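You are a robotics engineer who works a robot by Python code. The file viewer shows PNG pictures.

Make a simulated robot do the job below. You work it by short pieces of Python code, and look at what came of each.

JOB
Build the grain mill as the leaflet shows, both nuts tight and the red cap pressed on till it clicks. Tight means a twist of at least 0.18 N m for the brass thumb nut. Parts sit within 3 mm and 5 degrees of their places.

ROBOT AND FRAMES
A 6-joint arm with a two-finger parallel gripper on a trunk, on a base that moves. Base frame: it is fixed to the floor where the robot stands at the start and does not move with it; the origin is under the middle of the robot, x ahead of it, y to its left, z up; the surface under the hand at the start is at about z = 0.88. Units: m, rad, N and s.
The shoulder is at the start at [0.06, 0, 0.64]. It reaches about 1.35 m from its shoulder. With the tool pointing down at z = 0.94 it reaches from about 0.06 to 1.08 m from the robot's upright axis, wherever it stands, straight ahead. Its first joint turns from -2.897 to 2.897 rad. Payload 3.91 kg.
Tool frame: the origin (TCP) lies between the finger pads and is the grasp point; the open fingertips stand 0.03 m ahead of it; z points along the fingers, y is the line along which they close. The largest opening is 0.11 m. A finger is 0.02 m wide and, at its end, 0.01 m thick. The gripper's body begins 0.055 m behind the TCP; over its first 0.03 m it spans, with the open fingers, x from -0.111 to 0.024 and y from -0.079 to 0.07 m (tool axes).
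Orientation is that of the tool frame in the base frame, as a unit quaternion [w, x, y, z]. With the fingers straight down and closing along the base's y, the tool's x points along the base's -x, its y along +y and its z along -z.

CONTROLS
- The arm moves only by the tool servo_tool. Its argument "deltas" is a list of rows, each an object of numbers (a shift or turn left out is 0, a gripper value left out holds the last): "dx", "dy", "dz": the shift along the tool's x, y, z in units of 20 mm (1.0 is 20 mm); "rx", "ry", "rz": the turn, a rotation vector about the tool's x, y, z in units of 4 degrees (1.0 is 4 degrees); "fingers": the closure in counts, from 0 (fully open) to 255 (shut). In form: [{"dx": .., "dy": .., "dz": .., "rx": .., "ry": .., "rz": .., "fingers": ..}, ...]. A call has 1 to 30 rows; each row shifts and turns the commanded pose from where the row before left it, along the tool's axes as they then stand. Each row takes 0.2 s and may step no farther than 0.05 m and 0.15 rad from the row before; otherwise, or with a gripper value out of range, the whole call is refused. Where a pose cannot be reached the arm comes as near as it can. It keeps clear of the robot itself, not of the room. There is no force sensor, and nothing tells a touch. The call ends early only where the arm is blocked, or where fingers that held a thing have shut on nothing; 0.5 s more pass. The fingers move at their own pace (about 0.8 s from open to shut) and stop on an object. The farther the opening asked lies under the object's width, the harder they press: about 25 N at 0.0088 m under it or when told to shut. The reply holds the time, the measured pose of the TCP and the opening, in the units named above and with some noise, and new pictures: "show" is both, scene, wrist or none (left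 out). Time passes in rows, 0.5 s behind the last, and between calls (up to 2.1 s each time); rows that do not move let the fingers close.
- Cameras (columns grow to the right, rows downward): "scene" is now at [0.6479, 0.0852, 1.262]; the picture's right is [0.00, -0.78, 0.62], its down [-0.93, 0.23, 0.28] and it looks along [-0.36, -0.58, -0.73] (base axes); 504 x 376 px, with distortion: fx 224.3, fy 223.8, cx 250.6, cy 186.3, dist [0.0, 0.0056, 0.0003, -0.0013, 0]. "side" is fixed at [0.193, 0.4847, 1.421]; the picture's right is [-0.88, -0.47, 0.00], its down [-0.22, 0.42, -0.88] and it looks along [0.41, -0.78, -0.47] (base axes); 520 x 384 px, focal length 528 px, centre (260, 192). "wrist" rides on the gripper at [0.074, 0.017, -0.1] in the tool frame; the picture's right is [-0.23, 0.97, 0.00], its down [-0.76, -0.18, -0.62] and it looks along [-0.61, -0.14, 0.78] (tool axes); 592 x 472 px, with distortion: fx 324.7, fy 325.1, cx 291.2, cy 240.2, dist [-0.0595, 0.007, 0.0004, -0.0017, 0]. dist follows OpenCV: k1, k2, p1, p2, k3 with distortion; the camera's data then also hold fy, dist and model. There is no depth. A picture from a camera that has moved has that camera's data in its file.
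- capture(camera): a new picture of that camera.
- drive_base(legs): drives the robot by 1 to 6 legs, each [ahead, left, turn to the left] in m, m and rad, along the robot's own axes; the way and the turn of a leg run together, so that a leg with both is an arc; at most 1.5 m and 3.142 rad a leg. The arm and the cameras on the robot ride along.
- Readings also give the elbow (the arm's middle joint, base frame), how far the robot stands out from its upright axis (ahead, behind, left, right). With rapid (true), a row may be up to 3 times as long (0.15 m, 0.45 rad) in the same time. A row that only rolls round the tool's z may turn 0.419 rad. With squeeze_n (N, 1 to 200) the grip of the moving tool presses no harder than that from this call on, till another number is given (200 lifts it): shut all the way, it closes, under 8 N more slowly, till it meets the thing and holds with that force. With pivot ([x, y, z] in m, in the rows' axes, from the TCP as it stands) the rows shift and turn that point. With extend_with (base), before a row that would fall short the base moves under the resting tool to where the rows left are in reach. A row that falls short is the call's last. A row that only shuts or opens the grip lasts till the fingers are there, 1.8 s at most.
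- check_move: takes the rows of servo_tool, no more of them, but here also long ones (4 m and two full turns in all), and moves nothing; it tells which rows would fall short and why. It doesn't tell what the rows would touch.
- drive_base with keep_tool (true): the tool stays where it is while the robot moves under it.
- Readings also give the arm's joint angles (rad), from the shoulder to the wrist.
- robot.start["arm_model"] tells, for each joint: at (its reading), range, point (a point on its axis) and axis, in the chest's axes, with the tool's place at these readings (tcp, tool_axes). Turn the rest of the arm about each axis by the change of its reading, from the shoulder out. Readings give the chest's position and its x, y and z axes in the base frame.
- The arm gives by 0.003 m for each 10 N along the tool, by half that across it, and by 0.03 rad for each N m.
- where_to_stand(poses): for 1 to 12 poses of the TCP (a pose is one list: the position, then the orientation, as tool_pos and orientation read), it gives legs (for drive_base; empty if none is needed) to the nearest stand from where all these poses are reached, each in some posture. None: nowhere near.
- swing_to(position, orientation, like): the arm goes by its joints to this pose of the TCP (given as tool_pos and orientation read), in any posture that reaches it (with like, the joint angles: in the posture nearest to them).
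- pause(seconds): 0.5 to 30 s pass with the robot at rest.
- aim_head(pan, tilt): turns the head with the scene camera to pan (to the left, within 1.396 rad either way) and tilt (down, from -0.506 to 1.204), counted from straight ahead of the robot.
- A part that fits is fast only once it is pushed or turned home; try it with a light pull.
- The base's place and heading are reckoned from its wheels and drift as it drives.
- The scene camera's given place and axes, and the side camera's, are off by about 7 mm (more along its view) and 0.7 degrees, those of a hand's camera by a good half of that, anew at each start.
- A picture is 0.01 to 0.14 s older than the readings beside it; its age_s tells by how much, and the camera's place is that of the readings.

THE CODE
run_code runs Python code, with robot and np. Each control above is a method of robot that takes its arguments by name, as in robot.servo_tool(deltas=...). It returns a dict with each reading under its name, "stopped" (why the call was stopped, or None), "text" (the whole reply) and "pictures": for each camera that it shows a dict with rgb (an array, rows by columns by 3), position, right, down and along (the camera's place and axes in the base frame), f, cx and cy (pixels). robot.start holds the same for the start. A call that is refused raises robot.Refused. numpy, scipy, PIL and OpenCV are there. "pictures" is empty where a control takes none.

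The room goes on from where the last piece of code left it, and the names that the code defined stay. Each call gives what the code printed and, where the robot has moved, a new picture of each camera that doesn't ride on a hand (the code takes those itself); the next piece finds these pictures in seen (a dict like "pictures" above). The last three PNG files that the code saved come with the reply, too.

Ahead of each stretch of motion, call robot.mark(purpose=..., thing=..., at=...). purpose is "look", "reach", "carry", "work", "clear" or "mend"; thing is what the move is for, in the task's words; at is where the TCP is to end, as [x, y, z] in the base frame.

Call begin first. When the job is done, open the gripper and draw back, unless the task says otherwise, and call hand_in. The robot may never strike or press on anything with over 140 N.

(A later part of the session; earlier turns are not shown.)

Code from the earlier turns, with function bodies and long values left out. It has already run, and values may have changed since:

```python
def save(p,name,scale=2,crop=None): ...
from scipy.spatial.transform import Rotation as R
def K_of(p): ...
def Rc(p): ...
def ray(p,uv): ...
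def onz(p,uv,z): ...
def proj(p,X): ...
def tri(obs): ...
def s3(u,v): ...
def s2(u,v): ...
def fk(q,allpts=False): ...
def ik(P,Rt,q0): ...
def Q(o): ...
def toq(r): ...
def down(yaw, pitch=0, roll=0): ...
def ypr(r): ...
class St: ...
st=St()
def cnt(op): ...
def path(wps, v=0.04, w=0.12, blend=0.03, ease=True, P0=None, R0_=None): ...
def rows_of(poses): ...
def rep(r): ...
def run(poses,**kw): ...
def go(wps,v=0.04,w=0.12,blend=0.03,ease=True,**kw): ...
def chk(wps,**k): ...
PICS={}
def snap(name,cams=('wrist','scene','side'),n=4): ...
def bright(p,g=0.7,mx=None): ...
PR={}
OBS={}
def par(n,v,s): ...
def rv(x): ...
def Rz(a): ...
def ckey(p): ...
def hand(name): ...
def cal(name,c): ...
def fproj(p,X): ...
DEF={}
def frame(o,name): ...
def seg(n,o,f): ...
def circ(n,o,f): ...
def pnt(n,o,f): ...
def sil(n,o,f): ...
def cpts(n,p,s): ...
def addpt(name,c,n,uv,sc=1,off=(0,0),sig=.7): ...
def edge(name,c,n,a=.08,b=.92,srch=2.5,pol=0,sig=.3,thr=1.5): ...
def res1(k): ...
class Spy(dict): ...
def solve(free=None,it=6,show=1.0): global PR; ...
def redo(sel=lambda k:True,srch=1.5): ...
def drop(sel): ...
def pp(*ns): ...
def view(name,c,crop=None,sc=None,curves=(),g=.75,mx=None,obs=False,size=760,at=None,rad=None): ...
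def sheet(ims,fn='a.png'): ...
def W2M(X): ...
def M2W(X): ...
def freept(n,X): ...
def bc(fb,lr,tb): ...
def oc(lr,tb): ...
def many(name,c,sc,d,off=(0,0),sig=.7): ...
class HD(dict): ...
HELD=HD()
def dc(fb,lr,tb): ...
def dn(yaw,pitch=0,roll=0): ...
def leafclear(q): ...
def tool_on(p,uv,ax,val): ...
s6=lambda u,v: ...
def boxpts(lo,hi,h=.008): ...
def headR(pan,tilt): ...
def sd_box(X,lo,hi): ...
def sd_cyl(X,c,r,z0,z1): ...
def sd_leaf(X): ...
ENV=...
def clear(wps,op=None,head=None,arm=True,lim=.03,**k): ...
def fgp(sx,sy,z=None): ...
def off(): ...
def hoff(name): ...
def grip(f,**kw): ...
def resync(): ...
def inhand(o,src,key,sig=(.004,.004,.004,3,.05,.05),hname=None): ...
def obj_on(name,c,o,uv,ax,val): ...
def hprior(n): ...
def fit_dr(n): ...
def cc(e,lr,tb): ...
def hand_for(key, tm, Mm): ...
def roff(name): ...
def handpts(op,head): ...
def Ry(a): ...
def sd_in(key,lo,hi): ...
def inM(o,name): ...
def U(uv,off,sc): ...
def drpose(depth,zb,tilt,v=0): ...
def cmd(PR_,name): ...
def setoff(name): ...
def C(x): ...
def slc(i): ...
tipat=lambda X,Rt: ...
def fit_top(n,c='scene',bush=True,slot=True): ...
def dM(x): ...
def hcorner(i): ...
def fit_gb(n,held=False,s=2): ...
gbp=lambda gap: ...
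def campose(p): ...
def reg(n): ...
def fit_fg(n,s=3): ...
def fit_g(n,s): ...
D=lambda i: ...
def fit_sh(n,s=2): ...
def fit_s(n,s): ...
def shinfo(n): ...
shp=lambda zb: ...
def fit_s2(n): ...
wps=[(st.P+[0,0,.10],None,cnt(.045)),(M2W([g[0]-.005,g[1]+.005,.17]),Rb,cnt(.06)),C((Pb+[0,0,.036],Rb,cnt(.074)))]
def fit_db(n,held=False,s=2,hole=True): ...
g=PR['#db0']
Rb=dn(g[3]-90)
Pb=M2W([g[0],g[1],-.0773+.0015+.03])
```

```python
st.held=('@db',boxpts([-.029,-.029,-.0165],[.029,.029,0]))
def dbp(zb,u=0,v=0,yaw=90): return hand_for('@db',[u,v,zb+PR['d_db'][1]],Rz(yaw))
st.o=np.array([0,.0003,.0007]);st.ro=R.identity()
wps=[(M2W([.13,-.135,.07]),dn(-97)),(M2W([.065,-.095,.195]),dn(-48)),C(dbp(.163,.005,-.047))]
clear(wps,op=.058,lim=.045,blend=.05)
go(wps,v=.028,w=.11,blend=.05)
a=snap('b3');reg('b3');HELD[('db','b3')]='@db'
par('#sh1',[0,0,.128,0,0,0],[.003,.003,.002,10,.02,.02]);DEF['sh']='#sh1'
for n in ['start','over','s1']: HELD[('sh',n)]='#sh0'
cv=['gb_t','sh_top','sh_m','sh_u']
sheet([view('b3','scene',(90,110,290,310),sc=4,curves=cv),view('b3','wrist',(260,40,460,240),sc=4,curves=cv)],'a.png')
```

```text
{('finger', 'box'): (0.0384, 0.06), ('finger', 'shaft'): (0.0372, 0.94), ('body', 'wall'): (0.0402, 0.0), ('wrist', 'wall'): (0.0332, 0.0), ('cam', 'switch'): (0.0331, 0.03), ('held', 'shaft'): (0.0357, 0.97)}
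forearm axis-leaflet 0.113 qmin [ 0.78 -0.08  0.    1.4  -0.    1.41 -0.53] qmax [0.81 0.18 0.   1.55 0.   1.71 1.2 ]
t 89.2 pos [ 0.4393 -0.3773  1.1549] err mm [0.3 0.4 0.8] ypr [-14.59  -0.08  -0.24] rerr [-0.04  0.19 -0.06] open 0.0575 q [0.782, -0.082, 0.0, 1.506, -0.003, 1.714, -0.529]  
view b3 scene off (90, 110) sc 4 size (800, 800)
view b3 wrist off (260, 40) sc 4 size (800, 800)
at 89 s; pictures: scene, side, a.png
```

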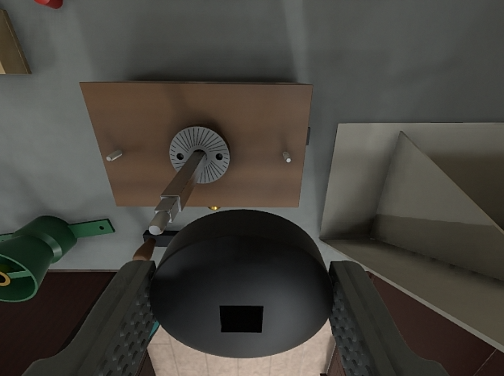

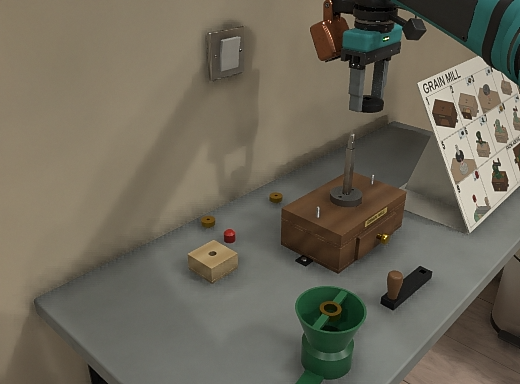

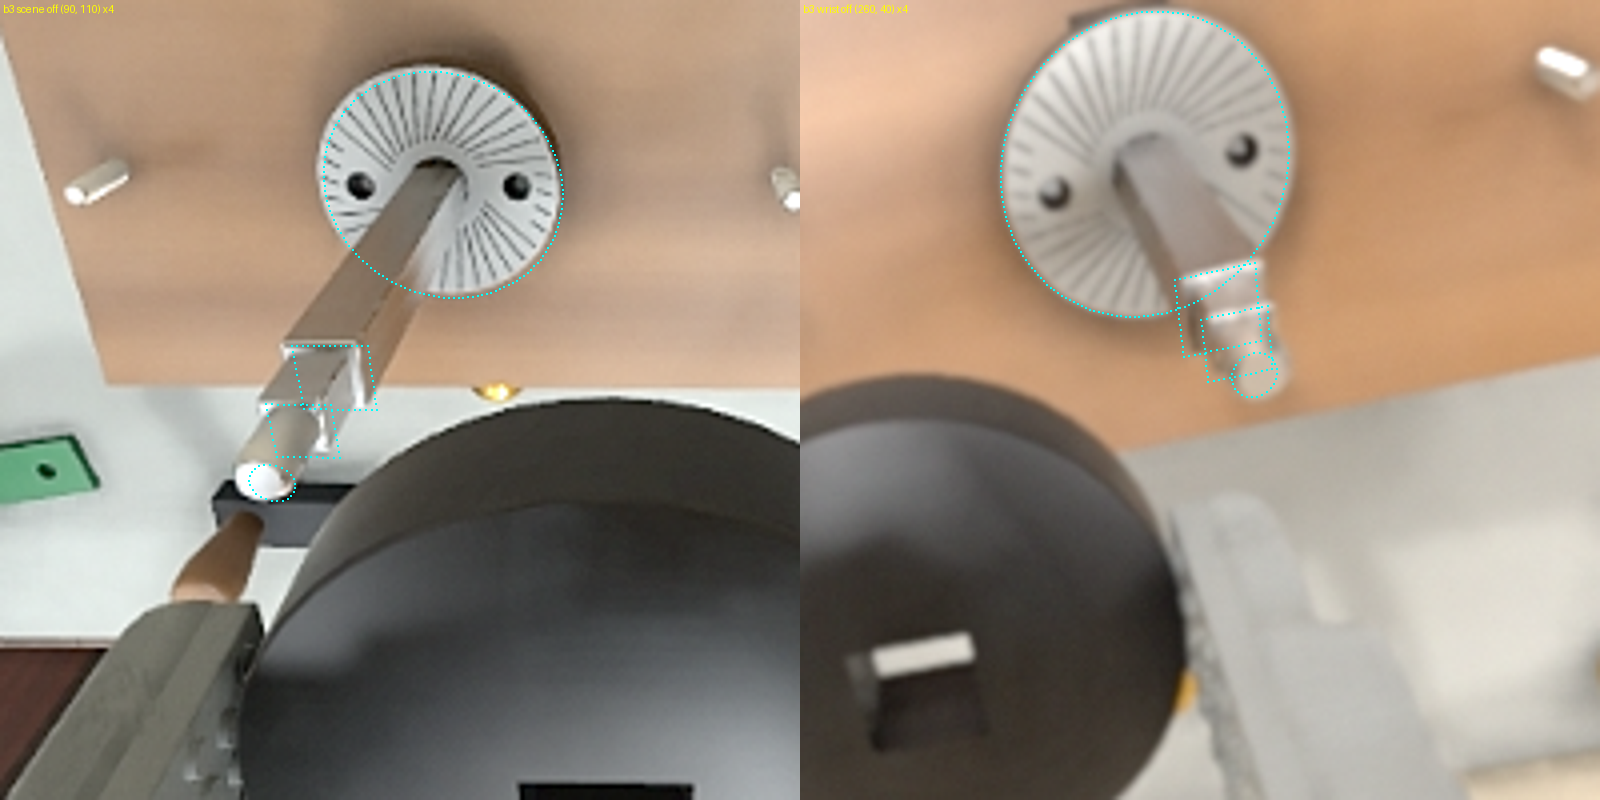

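```python
def occl(p,X,discs):
    # True where the sight line to X passes through one of the discs (centre, radius), world axes
    c=campose(p)[0];bad=np.zeros(len(X),bool)
    for C_,r_ in discs:
        t=(C_[2]-c[2])/(X[:,2]-c[2]);Y=c+(X-c)*t[:,None];bad|=(t>0)&(t<1)&(np.hypot(*(Y-C_)[:,:2].T)<r_)
    return bad
def hand_occl(p,X):
    P,H=hand(p['name']);c=(campose(p)[0]-P)@H;Y=(X-P)@H;o=p['op']/2;bad=np.zeros(len(X),bool)
    for lo,hi in (([-.012,o-.001,-.06],[.012,o+.017,.032]),([-.012,-o-.017,-.06],[.012,-o+.001,.032]),([-.026,-.06,-.11],[.026,.06,-.053])):
        d=Y-c;t0=(np.array(lo)-c)/d;t1=(np.array(hi)-c)/d;a=np.minimum(t0,t1).max(1);b=np.maximum(t0,t1).min(1);bad|=(a<b)&(a<1)&(b>0)
    return bad
def vedge(n,c,k,a,b,s,discs=(),**kw):
    import io,contextlib
    with contextlib.redirect_stdout(io.StringIO()): edge(n,c,k,a,b,s,**kw)
    key=(n,c,k,round(a,3))
    if key not in OBS: return
    o=OBS[key];p=PICS[n][c];X=cpts(k,p,o['s']);ok=~(occl(p,X,discs)|hand_occl(p,X))
    if ok.sum()<3: del OBS[key];return
    for f in ('s','uv','N'): o[f]=o[f][ok]
def shaft_discs(): return [(M2W([0,0,z]),.0105) for z in np.arange(.016,.13,.006)]
def fit_mill(n,discs,burr=True,ss=(4,1.5)):
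    for s in ss:
        for c in ('scene','wrist'):
            for e in ('eft','ebt','elt','ert'): vedge(n,c,'box_'+e,.03,.97,s,discs)
            if burr:
                vedge(n,c,'gb_t',0,.97,s,discs)
                if s<2:
                    for k in ('gb_hp','gb_hm'): vedge(n,c,k,0,.97,s,discs)
        solve(free=['h_'+n,'s_'+n],show=2 if s<2 else 20)
def db_discs(n): t=frame('db',n)[0];return [(t-[0,0,z],.031) for z in (.004,.0165)]+shaft_discs()
fit_fg('b3')
for s in (4,1.5): fit_db('b3',True,s);solve(free=['s_b3'],show=9)
fit_mill('b3',db_discs('b3'))
many('b3','scene',4,dict(shtop=(262,480),shp_m0=(281,341),shp_m1=(358,341),shp_u0=(257,402),shp_u1=(321,403)),(90,110),.5)
many('b3','wrist',4,{k:(u-800,v) for k,(u,v) in dict(shtop=(1262,378),shp_m2=(1180,279),shp_m3=(1264,259),shp_u2=(1207,317),shp_u3=(1274,302)).items()},(260,40),.6)
solve(show=2)
edge('b3','scene','sh_v0',.05,.9,1.5);edge('b3','wrist','sh_v3',.1,.9,1.5);edge('b3','wrist','sh_v1',.5,.9,1.5);edge('b3','scene','sh_m0',.1,.9,1.5);edge('b3','wrist','sh_m2',.1,.9,1.5)
solve(show=2);pp('#sh1','@db','d_sh');shinfo('b3');setoff('b3')
def shat(z,n='b3'):
    t,M=frame('sh',n);tm=W2M(t);return W2M(t+M[:,2]*(z-tm[2]))
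print(shat(.1015))
```

```text
large residuals [(('b3', 'scene', 'fg_pp'), 1.6), (('b3', 'scene', 'db_t'), -1.3)]
large residuals [(('b3', 'scene', 'fg_pp'), 1.5)]
large residuals [(('b3', 'scene', 'fg_pp'), 1.5)]
#sh1 [-0.0003  0.0004  0.1279  0.5027 -0.0016  0.001 ] +- [0.0002 0.0002 0.0003 0.7502 0.0023 0.0035]
@db [-0.0007  0.0001 -0.0161 89.1945  0.002   0.0052] +- [0.0001 0.     0.0003 0.4208 0.0027 0.0018]
d_sh [0.0029 0.004  0.0119 0.0045 0.0265 0.0058 0.1113 0.0059 0.1462] +- [0.     0.0005 0.0003 0.0001 0.0002 0.     0.0017 0.     0.0004]
shaft top [-0.0003  0.0004  0.1279] foot [-0.0005  0.0002 -0.0183] ypr [ 0.5026  0.0572 -0.0899]
offset mm [-1.1 -0.3  1. ] deg [ 0.14 -0.18  0.06]
[-0.0003  0.0004  0.1015]
at 89 s; pictures: none, as the robot has not moved
```

```python
drop(lambda k:k[:3]==('b3','scene','fg_pp'))
c=shat(.1015);yw=90+.3
go([C(dbp(.145,c[0],c[1],yw)),C(dbp(.128,c[0],c[1],yw)),C(dbp(.104,c[0],c[1],yw))],v=[.016,.008,.006],blend=.01)
def shot_db(n):
    a=snap(n);reg(n);HELD[('db',n)]='@db'
    par('#sh_'+n,PR['#sh1'],[.001,.001,.0002,1,.004,.004]);HELD[('sh',n)]='#sh_'+n
    for s in (4,1.5): fit_db(n,True,s,False);drop(lambda k:k[0]==n and k[2]=='db_t');solve(free=['s_'+n],show=9)
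    fit_mill(n,db_discs(n))
shot_db('b4')
cv=['db_h','sh_top','sh_pin']
sheet([view('b4','scene',(200,290,286,376),sc=8,curves=cv),view('b4','wrist',(245,175,331,261),sc=8,curves=cv)],'a.png');print(inM('db','b4'))
```

```text
t 91.8 pos [ 0.446  -0.3321  1.095 ] err mm [ 1.  -0.9 -0.5] ypr [-14.14   0.24  -0.09] rerr [-0.1   0.23 -0.2 ] open 0.0575 q [0.71, -0.145, 0.0, 1.676, 0.0, 1.602, -0.466]  
view b4 scene off (200, 290) sc 8 size (688, 688)
view b4 wrist off (245, 175) sc 8 size (688, 688)
(array([ 0.0005, -0.001 ,  0.12  ]), array([90.2293,  0.0306, -0.0514]))
at 92 s; pictures: scene, side, a.png
```

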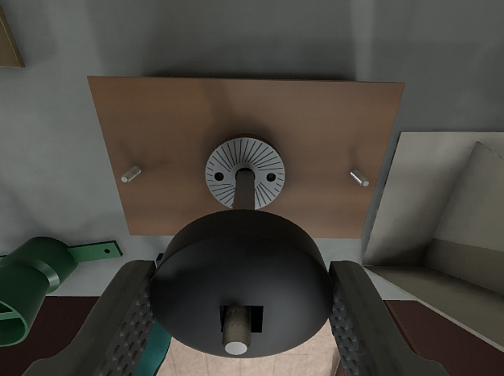

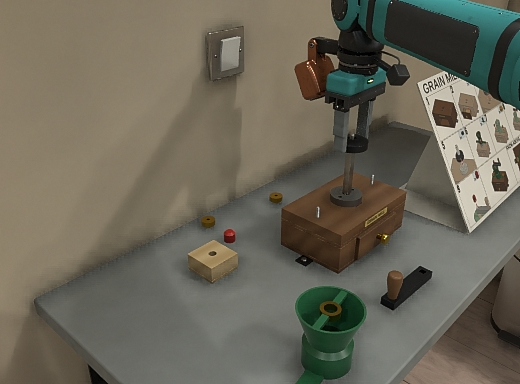

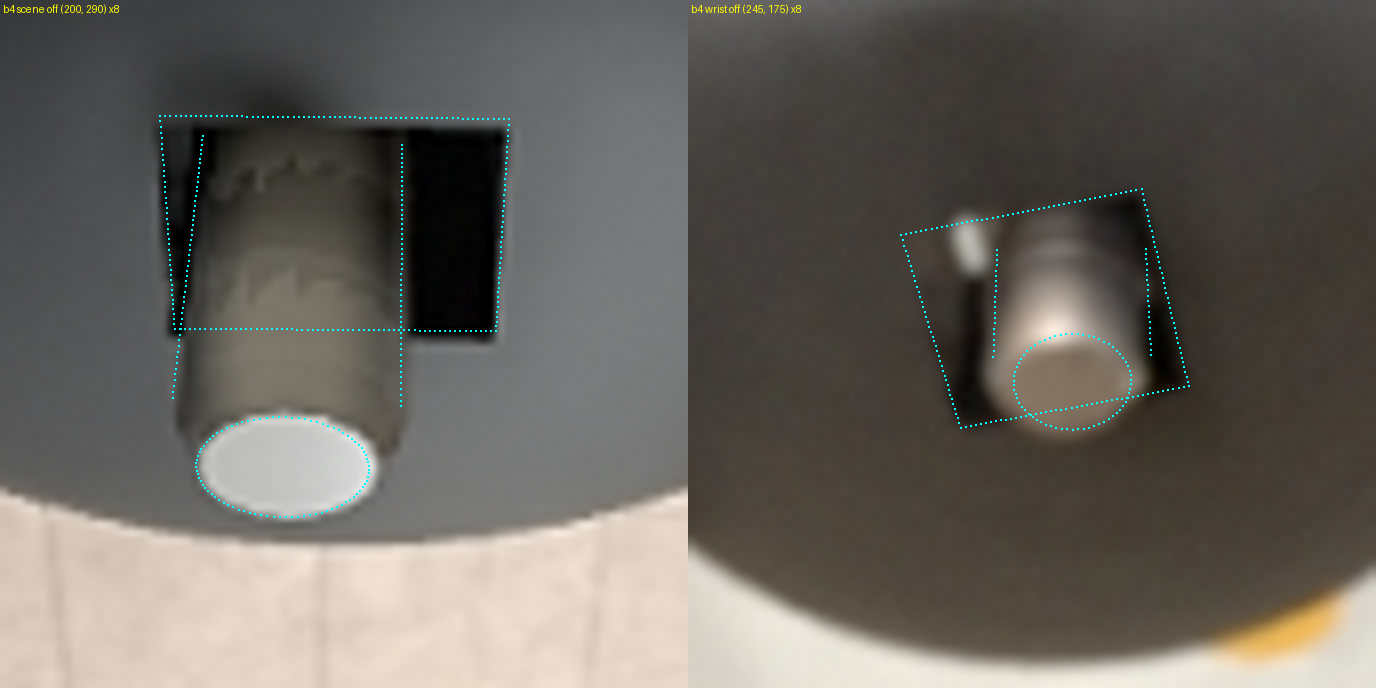

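```python
def fit_rel(n):
    for s in (3,1.5):
        edge(n,'scene','db_h2',.1,.9,s,thr=.7);edge(n,'scene','db_h1',.85,.97,s,thr=.7);edge(n,'scene','db_h3',.03,.15,s,thr=.7)
        edge(n,'scene','db_t',.39,.46,s);edge(n,'scene','db_t',.54,.61,s)
        edge(n,'scene','sh_top',0,.97,s);edge(n,'wrist','sh_top',.3,.7,s);edge(n,'wrist','sh_top',-.1,.1,s)
        solve(free=['h_'+n,'s_'+n,'#sh_'+n],show=2 if s<2 else 9)
    solve(show=2)
    t,M=frame('db',n);b=W2M(t-M[:,2]*PR['d_db'][1]);c=shat(b[2],n);print('burr bottom',b,'shaft there',c,'diff mm',(c-b)*1000,'yaw',inM('db',n)[1],inM('sh',n)[1]);return c-b
d=fit_rel('b4');pp('@db','#sh_b4','d_sh')
```

```text
burr bottom [ 0.0003 -0.0009  0.1036] shaft there [-0.0002  0.0002  0.1036] diff mm [-0.4159  1.1509  0.0001] yaw [89.9989 -0.0125  0.1612] [ 0.5025  0.1681 -0.0801]
@db [-0.0007  0.     -0.016  88.9559  0.0032  0.0087] +- [0.0001 0.     0.0003 0.363  0.002  0.0017]
#sh_b4 [-0.0001  0.0002  0.1281  0.5027 -0.0014  0.0029] +- [0.0002 0.0002 0.0001 1.     0.0039 0.0038]
d_sh [0.0029 0.004  0.0119 0.0044 0.0265 0.0058 0.1115 0.0059 0.1461] +- [0.     0.0005 0.0003 0.0001 0.0002 0.     0.0017 0.     0.0004]
at 92 s; pictures: none, as the robot has not moved
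```

```python
P1=st.P+dM([d[0],d[1],-.0005]);R1=R.from_euler('z',.3,degrees=True)*st.R
go([(P1,R1),(P1+[0,0,-.0055],)],v=[.001,.002],blend=0,ease=False)
shot_db('b5');d=fit_rel('b5');print(hoff('b5'))
sheet([view('b5','scene',(200,290,286,376),sc=5,curves=cv),view('b5','wrist',(245,175,331,261),sc=5,curves=cv)],'a.png')
```

```text
t 93.1 pos [ 0.4456 -0.3295  1.0892] err mm [ 0.7  0.5 -0.3] ypr [-13.55   0.35  -0.07] rerr [-0.11  0.11  0.08] open 0.0575 q [0.709, -0.147, 0.0, 1.688, 0.0, 1.593, -0.471]  
burr bottom [-0.0002  0.001   0.0982] shaft there [-0.0004  0.0008  0.0982] diff mm [-0.1496 -0.2049  0.0001] yaw [90.3798 -0.0407  0.1853] [ 0.4047  0.0998 -0.0447]
[-0.0014  0.0002  0.0006]
view b5 scene off (200, 290) sc 5 size (430, 430)
view b5 wrist off (245, 175) sc 5 size (430, 430)
at 93 s; pictures: scene, side, a.png
```

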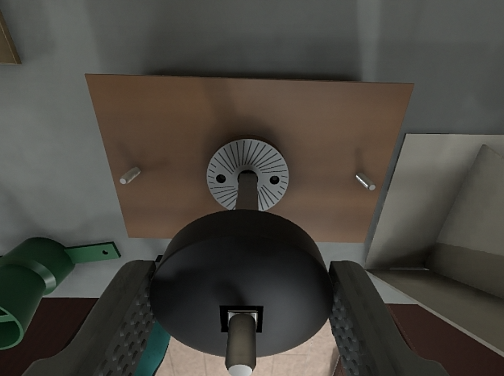

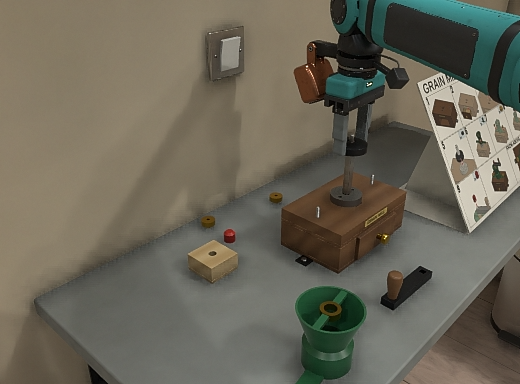

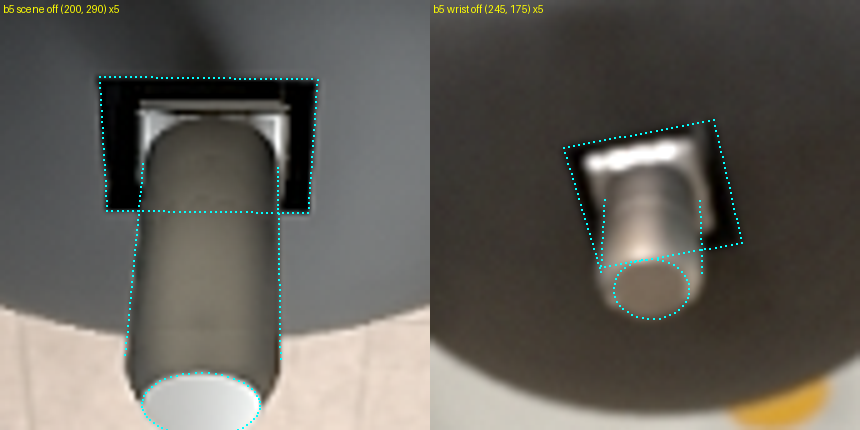

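```python
P0=st.P+dM([0,-.0006,.050-.0982]);R0_=st.R
piv=P0+R0_.apply([.0007,0,.025]);ax=dM([0,1,0])
def lean(th,dz=0):
    Rr=R.from_rotvec(ax*np.radians(th));return (piv+Rr.apply(P0-piv)+[0,0,dz],Rr*R0_)
print(ypr(lean(25)[1]))
st.held=None;ENV['shaft']=lambda X:np.minimum(sd_box(X,[-.006,-.006,0],[.006,.006,.102]),sd_box(X,[-.0045,-.0045,0],[.0045,.0045,.128]))
w2=[lean(t) for t in (5,10,15,20,25)]+[lean(25,-.0365)]
clear([(P0,)]+w2,op=.058,lim=.02,blend=0);chk([(P0,)]+w2,blend=0,w=.08)
go([(P0,)],v=.009)
```

```text
[-13.4894 -24.5526   0.7446]
{('finger', 'box'): (0.0124, 0.93), ('finger', 'burr'): (0.0002, 0.93), ('body', 'shaft'): (0.005, 0.93)}
forearm axis-leaflet 0.194 qmin [ 0.64 -0.15  0.    1.68 -0.16  1.52 -0.47] qmax [ 0.71  0.    0.    1.78  0.    1.82 -0.41]
9 rows
every row is in reach
q end [ 0.6403  0.002   0.      1.7349 -0.1566  1.8042 -0.4075] elbow [ 0.0981 -0.0287  1.2336] wrist [ 0.537  -0.3557  1.1887]
t 94.9 pos [ 0.4463 -0.3294  1.041 ] err mm [ 1.6  1.2 -0.3] ypr [-13.55   0.37  -0.19] rerr [-0.23  0.13  0.08] open 0.0575 q [0.709, -0.152, 0.0, 1.782, 0.0, 1.504, -0.473]
at 95 s; pictures: scene, side
```

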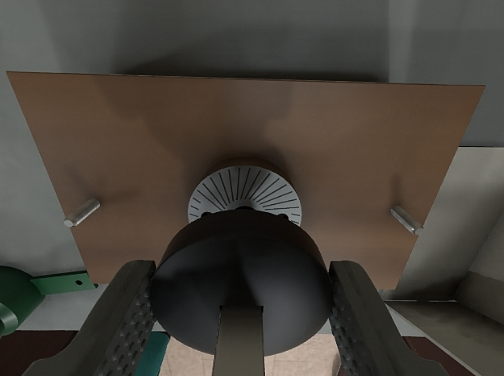

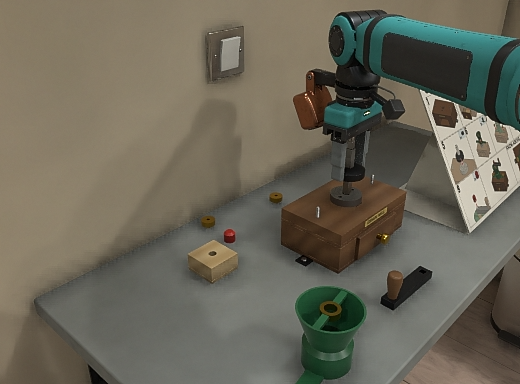

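```python
snap('b6',cams=('scene','wrist'));reg('b6');HELD[('db','b6')]='@db'
go(w2[:-1],v=.01,w=.06,blend=0,squeeze_n=8)
a=snap('b7');reg('b7')
sheet([view('b7','side',(290,80,400,215),sc=5,curves=['sh_v','sh_top']),view('b7','wrist',(180,110,420,472),sc=2,curves=['sh_v','sh_top'])],'a.png')
```

```text
t 97.3 pos [ 0.4565 -0.334   1.0385] err mm [ 1.6 -0.7 -0.2] ypr [-13.54 -24.48   0.48] rerr [-0.25 -0.01  0.07] open 0.0579 q [0.641, -0.005, 0.0, 1.669, -0.162, 1.871, -0.421]  
view b7 side off (290, 80) sc 5 size (550, 675)
view b7 wrist off (180, 110) sc 2 size (480, 724)
at 97 s; pictures: scene, side, a.png
```

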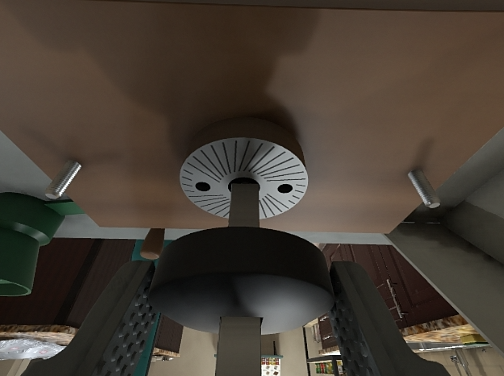

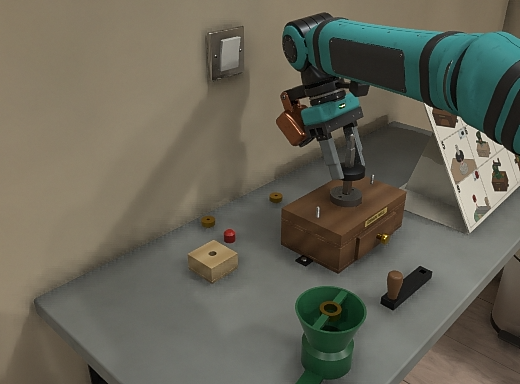

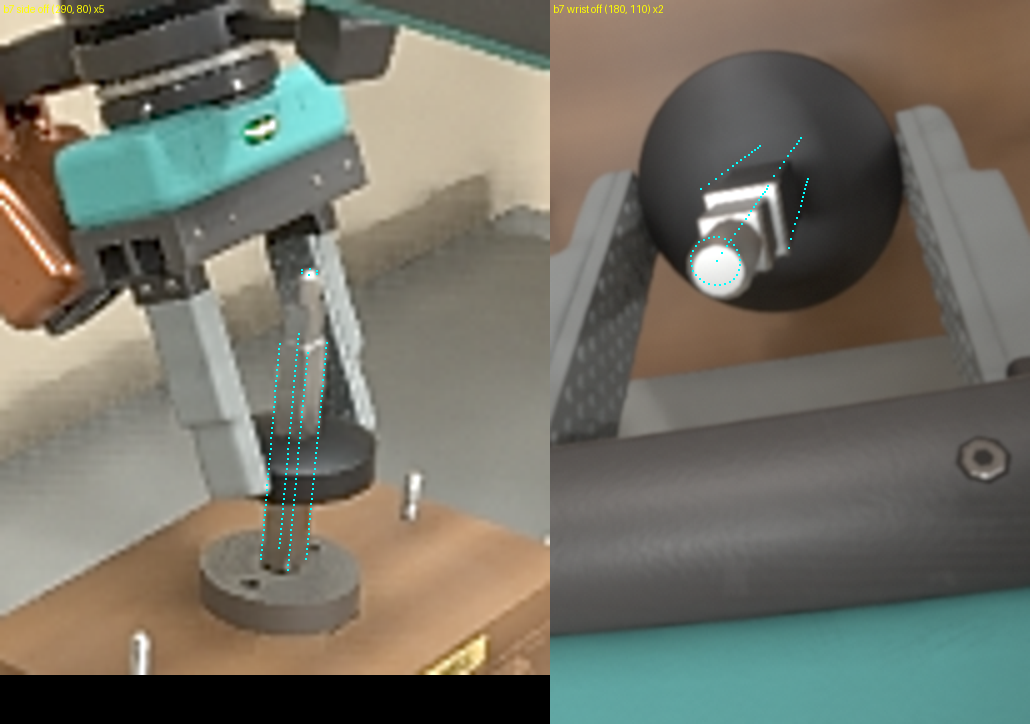

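```python
robot.mark(purpose='carry',thing='dark burr',at=w2[-1][0].tolist())
go([(w2[-1][0]+dM([-.0005,0,0]),w2[-1][1])],v=.007)
robot.mark(purpose='clear',thing='dark burr',at=(st.P+[0,0,.1]).tolist())
grip(cnt(.075),squeeze_n=200)
a=snap('b8');reg('b8')
X=M2W([-.168,.274,-.03])
sheet([view('b8','side',(310,150,390,225),sc=6),view('b8','side',(280,275,385,384),sc=5),view('s1','scene',(385,145,504,335),sc=4)],'a.png')
sheet([view('start','scene',(105,225,230,320),sc=6),view('over','wrist',(355,0,565,100),sc=4)],'b.png')
```

```text
t 99.1 pos [ 0.4552 -0.3325  1.002 ] err mm [ 0.8  0.7 -0.2] ypr [-13.66 -24.48   0.45] rerr [-0.28 -0.01 -0.05] open 0.0579 q [0.639, -0.005, 0.0, 1.737, -0.161, 1.803, -0.408]  
t 100.0 pos [ 0.4539 -0.333   1.0012] err mm [-0.5  0.2 -1. ] ypr [-13.54 -24.48   0.48] rerr [-0.25 -0.01  0.07] open 0.075 q [0.641, -0.005, 0.0, 1.738, -0.161, 1.803, -0.408]  
view b8 side off (310, 150) sc 6 size (480, 450)
view b8 side off (280, 275) sc 5 size (525, 545)
view s1 scene off (385, 145) sc 4 size (476, 760)
view start scene off (105, 225) sc 6 size (750, 570)
view over wrist off (355, 0) sc 4 size (840, 400)
at 100 s; pictures: scene, side, a.png, b.png
```

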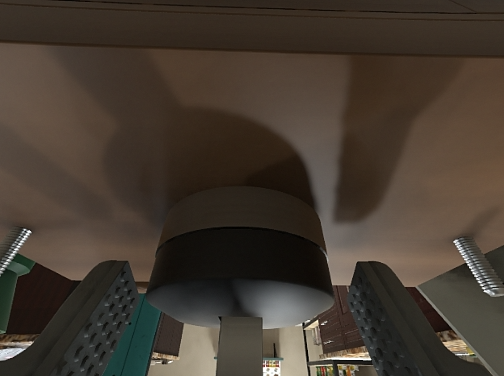

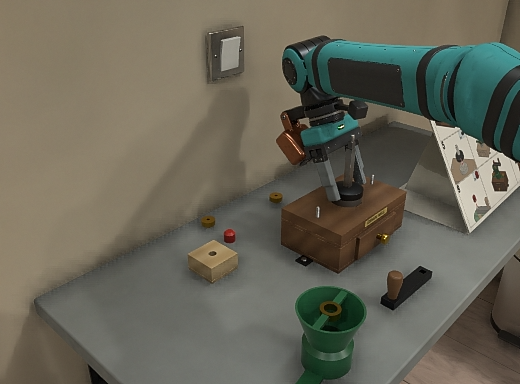

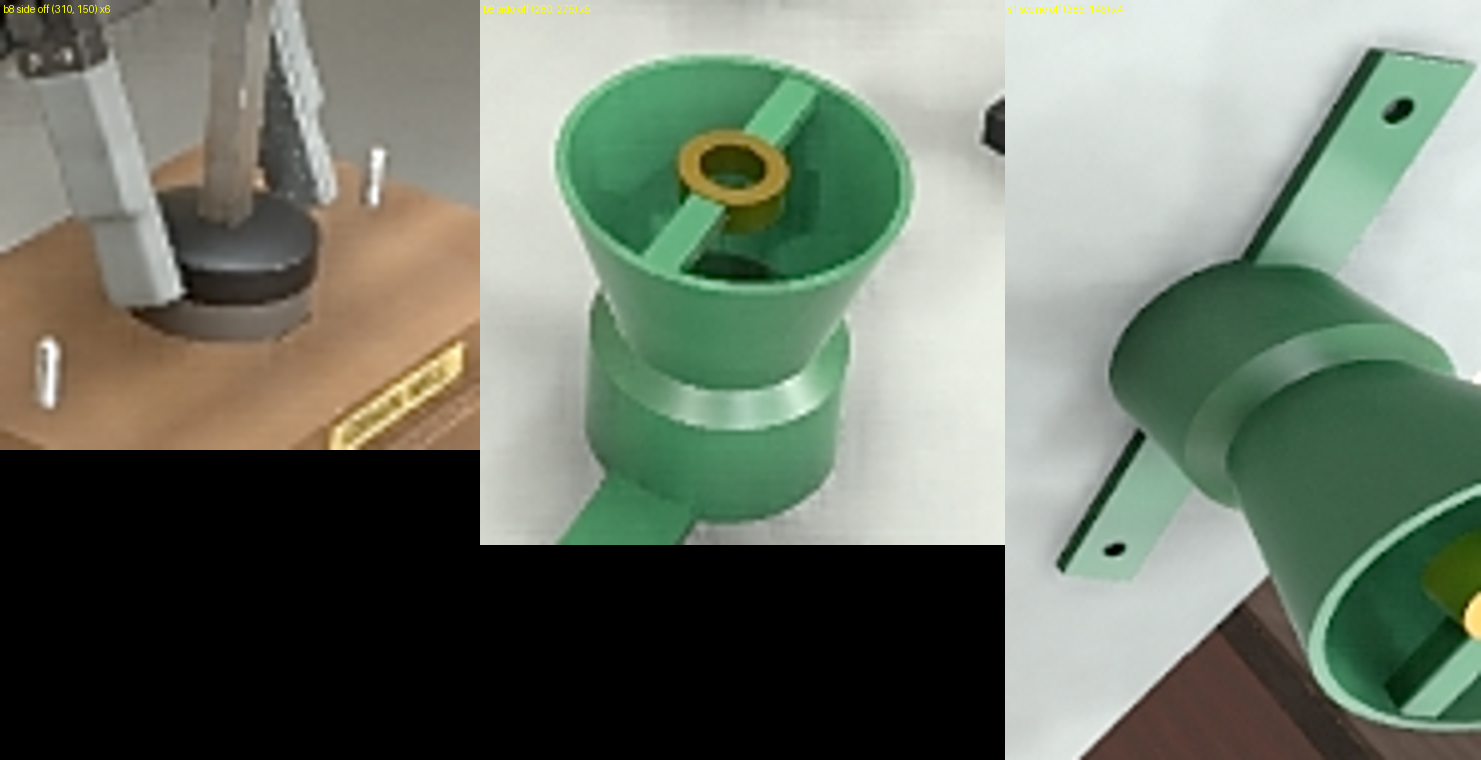

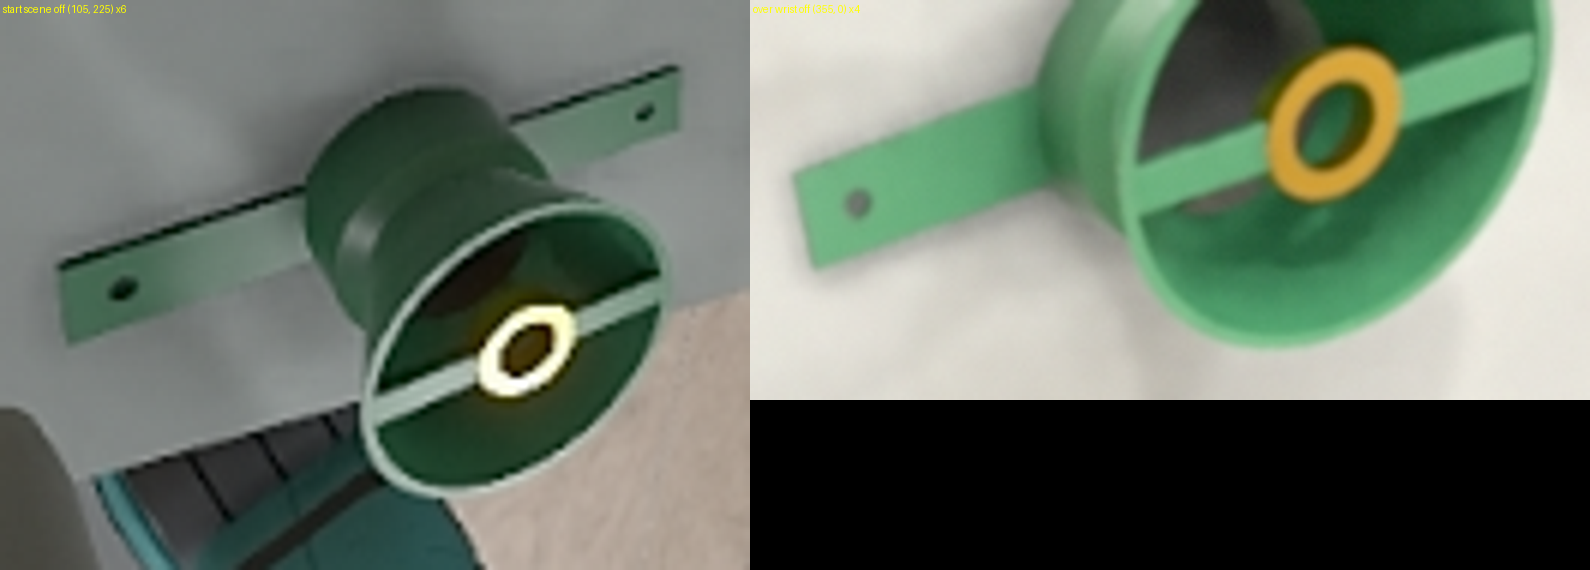

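```python
par('#hp0',[-.168,.274,-.0773,-5,0,0],[.01,.01,.0006,15,1e-6,1e-6]);DEF['hp']='#hp0'
par('d_hp',[.004,.085,.0038,.1,.012,.092,.046,.09,.009,.0145,.035],[.001,.0005,.0005,.003,.002,.004,.004,.004,.001,.002,.003])
Hd=lambda i:PR['d_hp'][i]
pnt('ring','hp',lambda:[0,0,Hd(7)]);PR.pop('x_ring',0)
circ('hp_rim','hp',lambda:(0,0,Hd(5),Hd(6)));circ('hp_ri','hp',lambda:(0,0,Hd(7),Hd(8)));circ('hp_ro','hp',lambda:(0,0,Hd(7),Hd(9)));circ('hp_base','hp',lambda:(0,0,0,Hd(10)))
for s,n in ((1,'l'),(-1,'r')):
    circ('hp_h'+n,'hp',lambda s=s:(0,s*Hd(1),Hd(0),Hd(2)));pnt('hpp_'+n,'hp',lambda s=s:[0,s*Hd(1),Hd(0)])
    seg('hp_e'+n,'hp',lambda s=s:([-Hd(4),s*Hd(3),Hd(0)],[Hd(4),s*Hd(3),Hd(0)]))
    for e,m in ((1,'b'),(-1,'f')):
        pnt('hpp_'+n+m,'hp',lambda s=s,e=e:[e*Hd(4),s*Hd(3),Hd(0)]);seg('hp_s'+n+m,'hp',lambda s=s,e=e:([e*Hd(4),s*Hd(3),Hd(0)],[e*Hd(4),s*.04,Hd(0)]))
many('s1','scene',4,{k:(u-1005,v) for k,(u,v) in dict(hpp_r=(1398,110),hpp_l=(1114,549),hpp_rb=(1383,51),hpp_rf=(1476,64),hpp_lb=(1064,573),hpp_lf=(1132,580)).items()},(385,145),.5)
many('start','scene',6,dict(hpp_r=(645,111),hpp_l=(123,289),hpp_lb=(57,274),hpp_lf=(67,346),hpp_rb=(680,68),hpp_rf=(680,128)),(105,225),.5)
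many('over','wrist',4,dict(hpp_r=(858-750,204),hpp_rb=(815-750,270)),(355,0),.6)
solve(show=2)
for s in (4,1.5):
    edge('b8','side','hp_rim',.27,.73,s);edge('over','wrist','hp_rim',.2,.55,s);edge('start','scene','hp_rim',.27,.73,s);edge('b8','side','hp_ro',.25,.75,2);edge('b8','side','hp_ri',0,.97,1.5);edge('over','wrist','hp_ri',0,.97,2);edge('s1','scene','hp_base',-.15,.15,s)
    solve(show=2 if s<2 else 9)
pp('#hp0','d_hp')
sheet([view('b8','side',(280,275,385,384),sc=5,curves=['hp_']),view('s1','scene',(385,145,504,335),sc=3,curves=['hp_'])],'a.png')
```

```text
#hp0 [-0.1661  0.2732 -0.0772 10.4297  0.      0.    ] +- [0.0003 0.0003 0.0005 0.1504 0.     0.    ]
d_hp [0.0046 0.085  0.0038 0.0998 0.0127 0.0896 0.0461 0.0905 0.0085 0.014  0.0351] +- [0.0006 0.0003 0.0005 0.0003 0.0003 0.0006 0.0002 0.0006 0.0001 0.0002 0.0006]
view b8 side off (280, 275) sc 5 size (525, 545)
view s1 scene off (385, 145) sc 3 size (357, 570)
at 100 s; pictures: a.png
```

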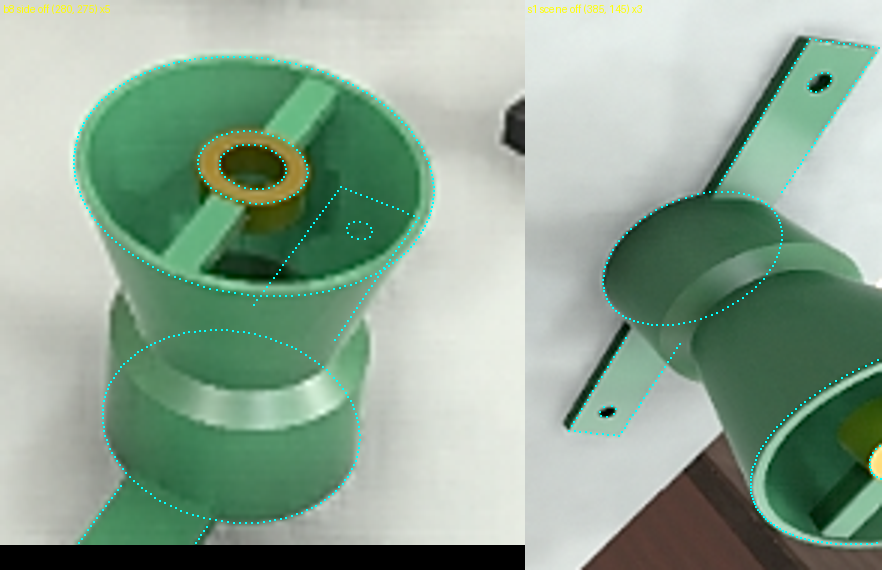

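```python
DEF['db']='#db1';par('#db1',[0,0,.03,90,0,0],[.001,.001,.002,2,.01,.01])
for n in ['stg','g3','b1']: HELD[('db',n)]='#db0'
ENV['burr']=lambda X:sd_cyl(X,[0,0],.029,0,.03)
g=PR['#hp0'];Rb=dn(g[3]);Pb=M2W([g[0],g[1],g[2]+.09+.012]);st.o=np.array([0,.0003,.0007]);st.ro=R.identity()
ENV['hopper']=lambda X:sd_cyl(X,[-.166,.273],.046,-.077,.013)
wps=[(st.P+dM([.006,0,.05]),None,cnt(.085)),(M2W([.005,0,.185]),dn(2,-8),cnt(.11)),(M2W([g[0]+.01,g[1]-.02,.15]),Rb),C((Pb+[0,0,.04],Rb))]
clear(wps,lim=.03,blend=.03)
robot.mark(purpose='reach',thing='hopper',at=Pb.tolist())
go(wps,v=[.02,.035,.042,.025],blend=.03)
a=snap('h1');reg('h1')
sheet([view('h1','scene',(60,100,440,376),sc=2,curves=['hp_']),view('h1','wrist',(90,20,500,300),sc=2,curves=['hp_'])],'a.png')
```

```text
{('finger', 'box'): (0.0196, 0.0), ('finger', 'hopper'): (0.0241, 0.97), ('finger', 'burr'): (0.0089, 0.0), ('finger', 'shaft'): (0.0224, 0.35), ('body', 'shaft'): (0.0063, 0.0)}
forearm axis-leaflet 0.204 qmin [ 0.08 -0.51  0.    1.56 -0.16  1.57 -0.45] qmax [0.67 0.   0.   2.08 0.   1.89 0.  ]
t 104.7 pos [ 0.3552 -0.0227  1.023 ] err mm [-1.3  1.1 -0.5] ypr [-4.7   0.23 -0.11] rerr [-0.12 -0.22 -0.02] open 0.1099 q [0.079, -0.513, 0.0, 2.077, 0.0, 1.574, 0.003]  
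view h1 scene off (60, 100) sc 2 size (760, 552)
view h1 wrist off (90, 20) sc 2 size (820, 560)
at 105 s; pictures: scene, side, a.png
```

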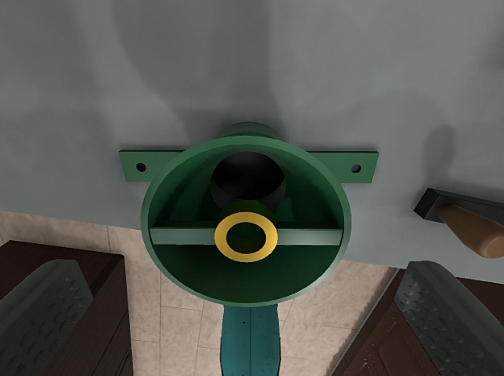

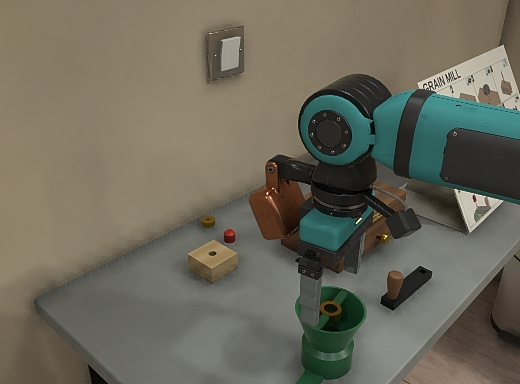

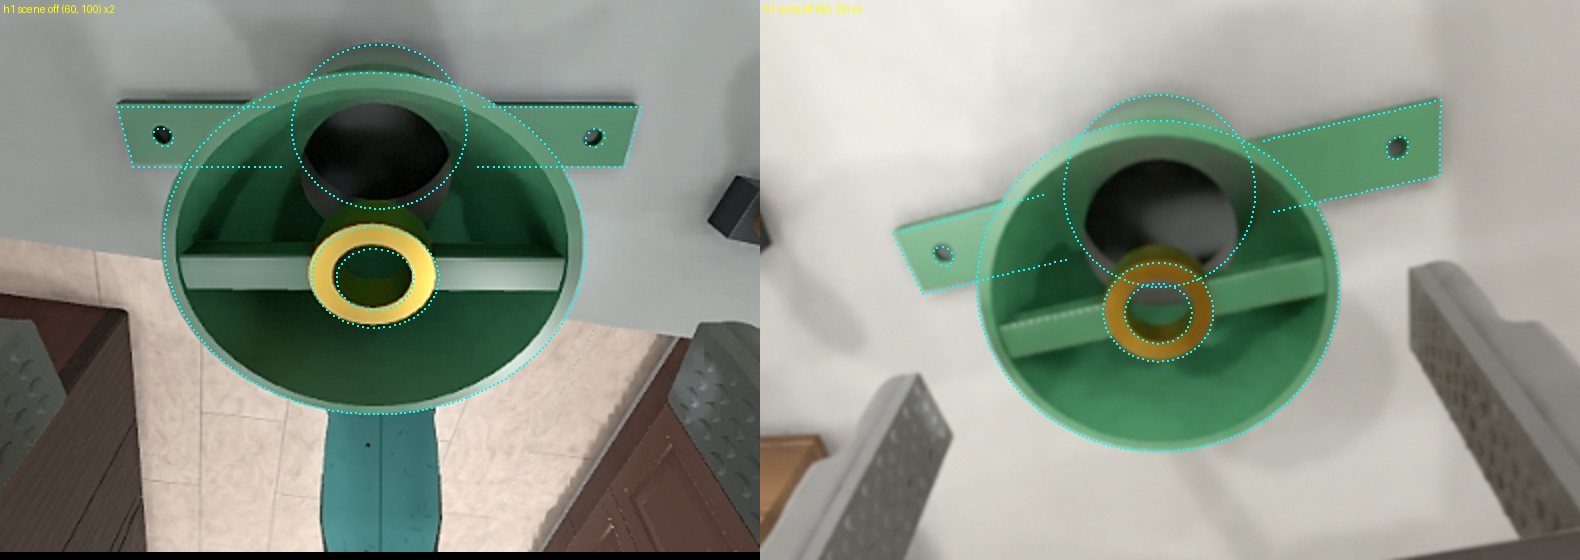

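```python
def hp_discs(n,m=.002):
    t,M=frame('hp',n);return [(t+M[:,2]*z,r_+m) for z,r_ in [(.09,.046),(.075,.041),(.06,.036),(.045,.032),(.036,.035),(.024,.035),(.012,.035),(.005,.035)]]
def fit_hp(n,s,ring=True,holes=True):
    ds=hp_discs(n)
    for c in ('scene','wrist'):
        vedge(n,c,'hp_rim',.12,.88,s)
        if ring: edge(n,c,'hp_ri',0,.97,min(s,3));edge(n,c,'hp_ro',0,.97,min(s,3))
        else: edge(n,c,'hp_ro',-.3,.3,min(s,3))
        for k in 'lr':
            if holes: vedge(n,c,'hp_h'+k,0,.97,min(s,2.5),ds)
            vedge(n,c,'hp_e'+k,.1,.9,s,ds)
            vedge(n,c,'hp_s'+k+('f' if c=='scene' else 'b'),.05,.9,s,ds)
fit_fg('h1')
for s in (3,1.5): fit_hp('h1',s);solve(show=2 if s<2 else 9)
pp('#hp0','d_hp');setoff('h1')
g=PR['#hp0'];Rb=dn(g[3]);Pb=M2W([g[0],g[1],g[2]+.09+.011])
robot.mark(purpose='reach',thing='hopper',at=Pb.tolist())
go([C((Pb,Rb))],v=.015)
grip(255)
robot.mark(purpose='carry',thing='hopper',at=M2W([0,0,.101]).tolist())
go([(st.P+[0,0,.04],)],v=.01)
a=snap('h2');reg('h2')
par('@hp',[0,0,-.101,0,0,0],[.004,.004,.004,3,.03,.05]);HELD[('hp','h2')]='@hp'
sheet([view('h2','scene',(40,100,460,376),sc=1.8,curves=['hp_']),view('h2','wrist',(70,40,530,330),sc=1.8,curves=['hp_'])],'a.png')
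```

```text
#hp0 [-0.166   0.2732 -0.0771 10.1529  0.      0.    ] +- [0.0003 0.0002 0.0005 0.0762 0.     0.    ]
d_hp [0.0045 0.0847 0.0036 0.0995 0.013  0.0903 0.0458 0.0903 0.0088 0.014  0.035 ] +- [0.0005 0.0001 0.     0.0001 0.0001 0.0005 0.0001 0.0005 0.     0.     0.0006]
offset mm [ 0.3 -0.1  0.3] deg [ 0.02  0.32 -0.01]
t 106.0 pos [ 0.357  -0.0252  0.9813] err mm [ 0.2 -1.  -0.8] ypr [-4.7  -0.46  0.1 ] rerr [0.11 0.13 0.24] open 0.1099 q [0.084, -0.513, 0.0, 2.154, 0.0, 1.508, -0.002]  
t 107.1 pos [ 0.357  -0.0251  0.9815] err mm [ 0.2 -0.9 -0.6] ypr [-4.7  -0.46  0.1 ] rerr [0.11 0.13 0.24] open 0.0924 q [0.082, -0.513, 0.0, 2.154, 0.0, 1.508, 0.0]  
t 108.5 pos [ 0.3559 -0.0248  1.0198] err mm [-0.9 -0.6 -2.3] ypr [-4.7  -0.58  0.09] rerr [0.12 0.25 0.24] open 0.0924 q [0.082, -0.51, 0.0, 2.079, 0.0, 1.58, 0.0]  
view h2 scene off (40, 100) sc 1.8 size (756, 496)
view h2 wrist off (70, 40) sc 1.8 size (828, 522)
at 109 s; pictures: scene, side, a.png
```

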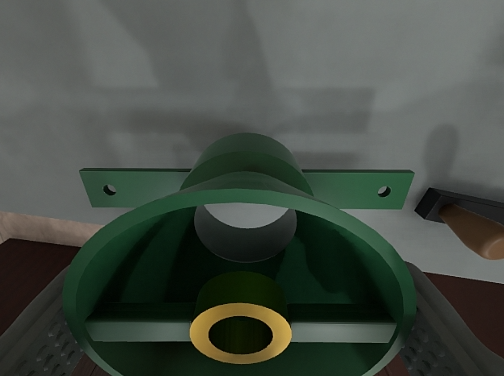

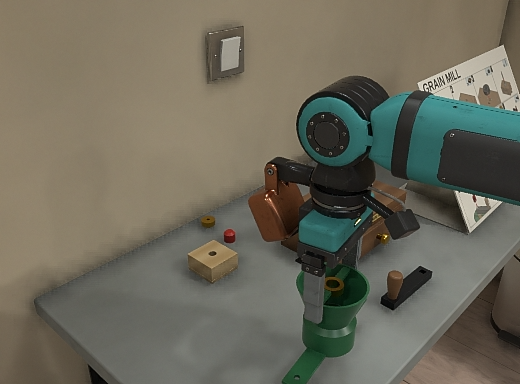

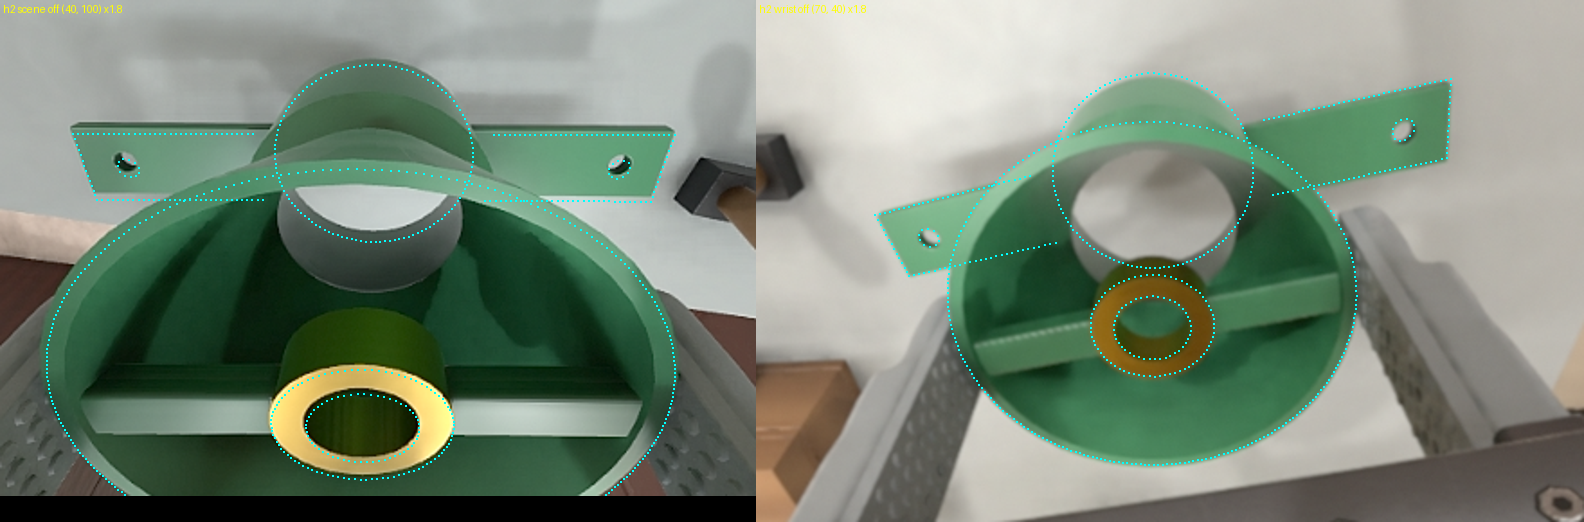

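```python
for s in (6,3,1.5): fit_hp('h2',s);solve(free=['@hp','s_h2'] if s>2 else None,show=2 if s<2 else 20)
pp('@hp','d_hp')
st.held=('@hp',np.r_[boxpts([-.013,-.1,0],[.013,-.035,.005]),boxpts([-.013,.035,0],[.013,.1,.005]),[[.033*np.cos(a),.033*np.sin(a),0] for a in np.linspace(0,6.28,30)]]);ENV.pop('hopper')
def hpp(b,key='@hp'): return hand_for(key,[0,0,b],np.eye(3))
st.o=np.array([-.0004,.0003,.0007]);st.ro=R.from_rotvec(np.radians([.1,0,0]))
wps=[(M2W([-.15,.25,.225]),),C((hpp(.158)[0]+dM([-.07,.12,0]),dn(4))),C(hpp(.158)),C(hpp(.06)),C(hpp(.035))]
clear(wps,op=.092,lim=.03,blend=.025)
go(wps,v=[.028,.028,.025,.02,.009],blend=.025)
def shot_hp(n,prev,ring=False,holes=True):
    a=snap(n);reg(n);k='@hp_'+n;par(k,PR[prev],[.001,.0005,.001,.5,.005,.02]);HELD[('hp',n)]=k
    par('#sh_'+n,PR['#sh1'],[.001,.001,.0002,2,.004,.004]);HELD[('sh',n)]='#sh_'+n
    for s in (4,1.5): fit_hp(n,s,ring,holes);solve(free=[k,'s_'+n],show=2 if s<2 else 20)
    t,M=frame('hp',n);ds=hp_discs(n,.004)+[(t+M@[0,y,.003],.019) for y in np.linspace(-.09,.09,19)]
    fit_mill(n,ds,False);print(inM('hp',n))
shot_hp('h3','@hp')
cv=['hp_h','stud','sh_top','box_eft','box_ebt','box_elt','box_ert']
sheet([view('h3','scene',(40,70,460,376),sc=1.8,curves=cv),view('h3','wrist',(70,0,530,310),sc=1.8,curves=cv)],'a.png')
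```

```text
@hp [ 0.0007  0.0001 -0.1006 -0.2938  0.0006 -0.004 ] +- [0.0001 0.0001 0.0006 0.0424 0.0005 0.0009]
d_hp [0.0044 0.0847 0.0037 0.0995 0.0129 0.0903 0.0458 0.0903 0.0088 0.014  0.0351] +- [0.0005 0.0001 0.     0.0001 0.0001 0.0005 0.0001 0.0005 0.     0.     0.0005]
{('held', 'studs'): (0.0156, 0.97), ('held', 'burr'): (0.0066, 0.97), ('held', 'shaft'): (0.024, 0.97)}
forearm axis-leaflet 0.226 qmin [ 0.08 -0.51  0.    1.42 -0.    1.59 -0.45] qmax [ 0.71 -0.11  0.    2.07  0.    1.85  0.  ]
t 114.6 pos [ 0.4462 -0.3317  1.0936] err mm [ 1.3 -0.9 -0.6] ypr [-14.36  -0.24   0.09] rerr [ 0.02 -0.02  0.43] open 0.0924 q [0.71, -0.141, 0.0, 1.674, 0.0, 1.611, -0.459]  
(array([ 0.0013, -0.0004,  0.0344]), array([ 0.4468, -0.0374,  0.048 ]))
view h3 scene off (40, 70) sc 1.8 size (756, 550)
view h3 wrist off (70, 0) sc 1.8 size (828, 558)
at 115 s; pictures: scene, side, a.png
```

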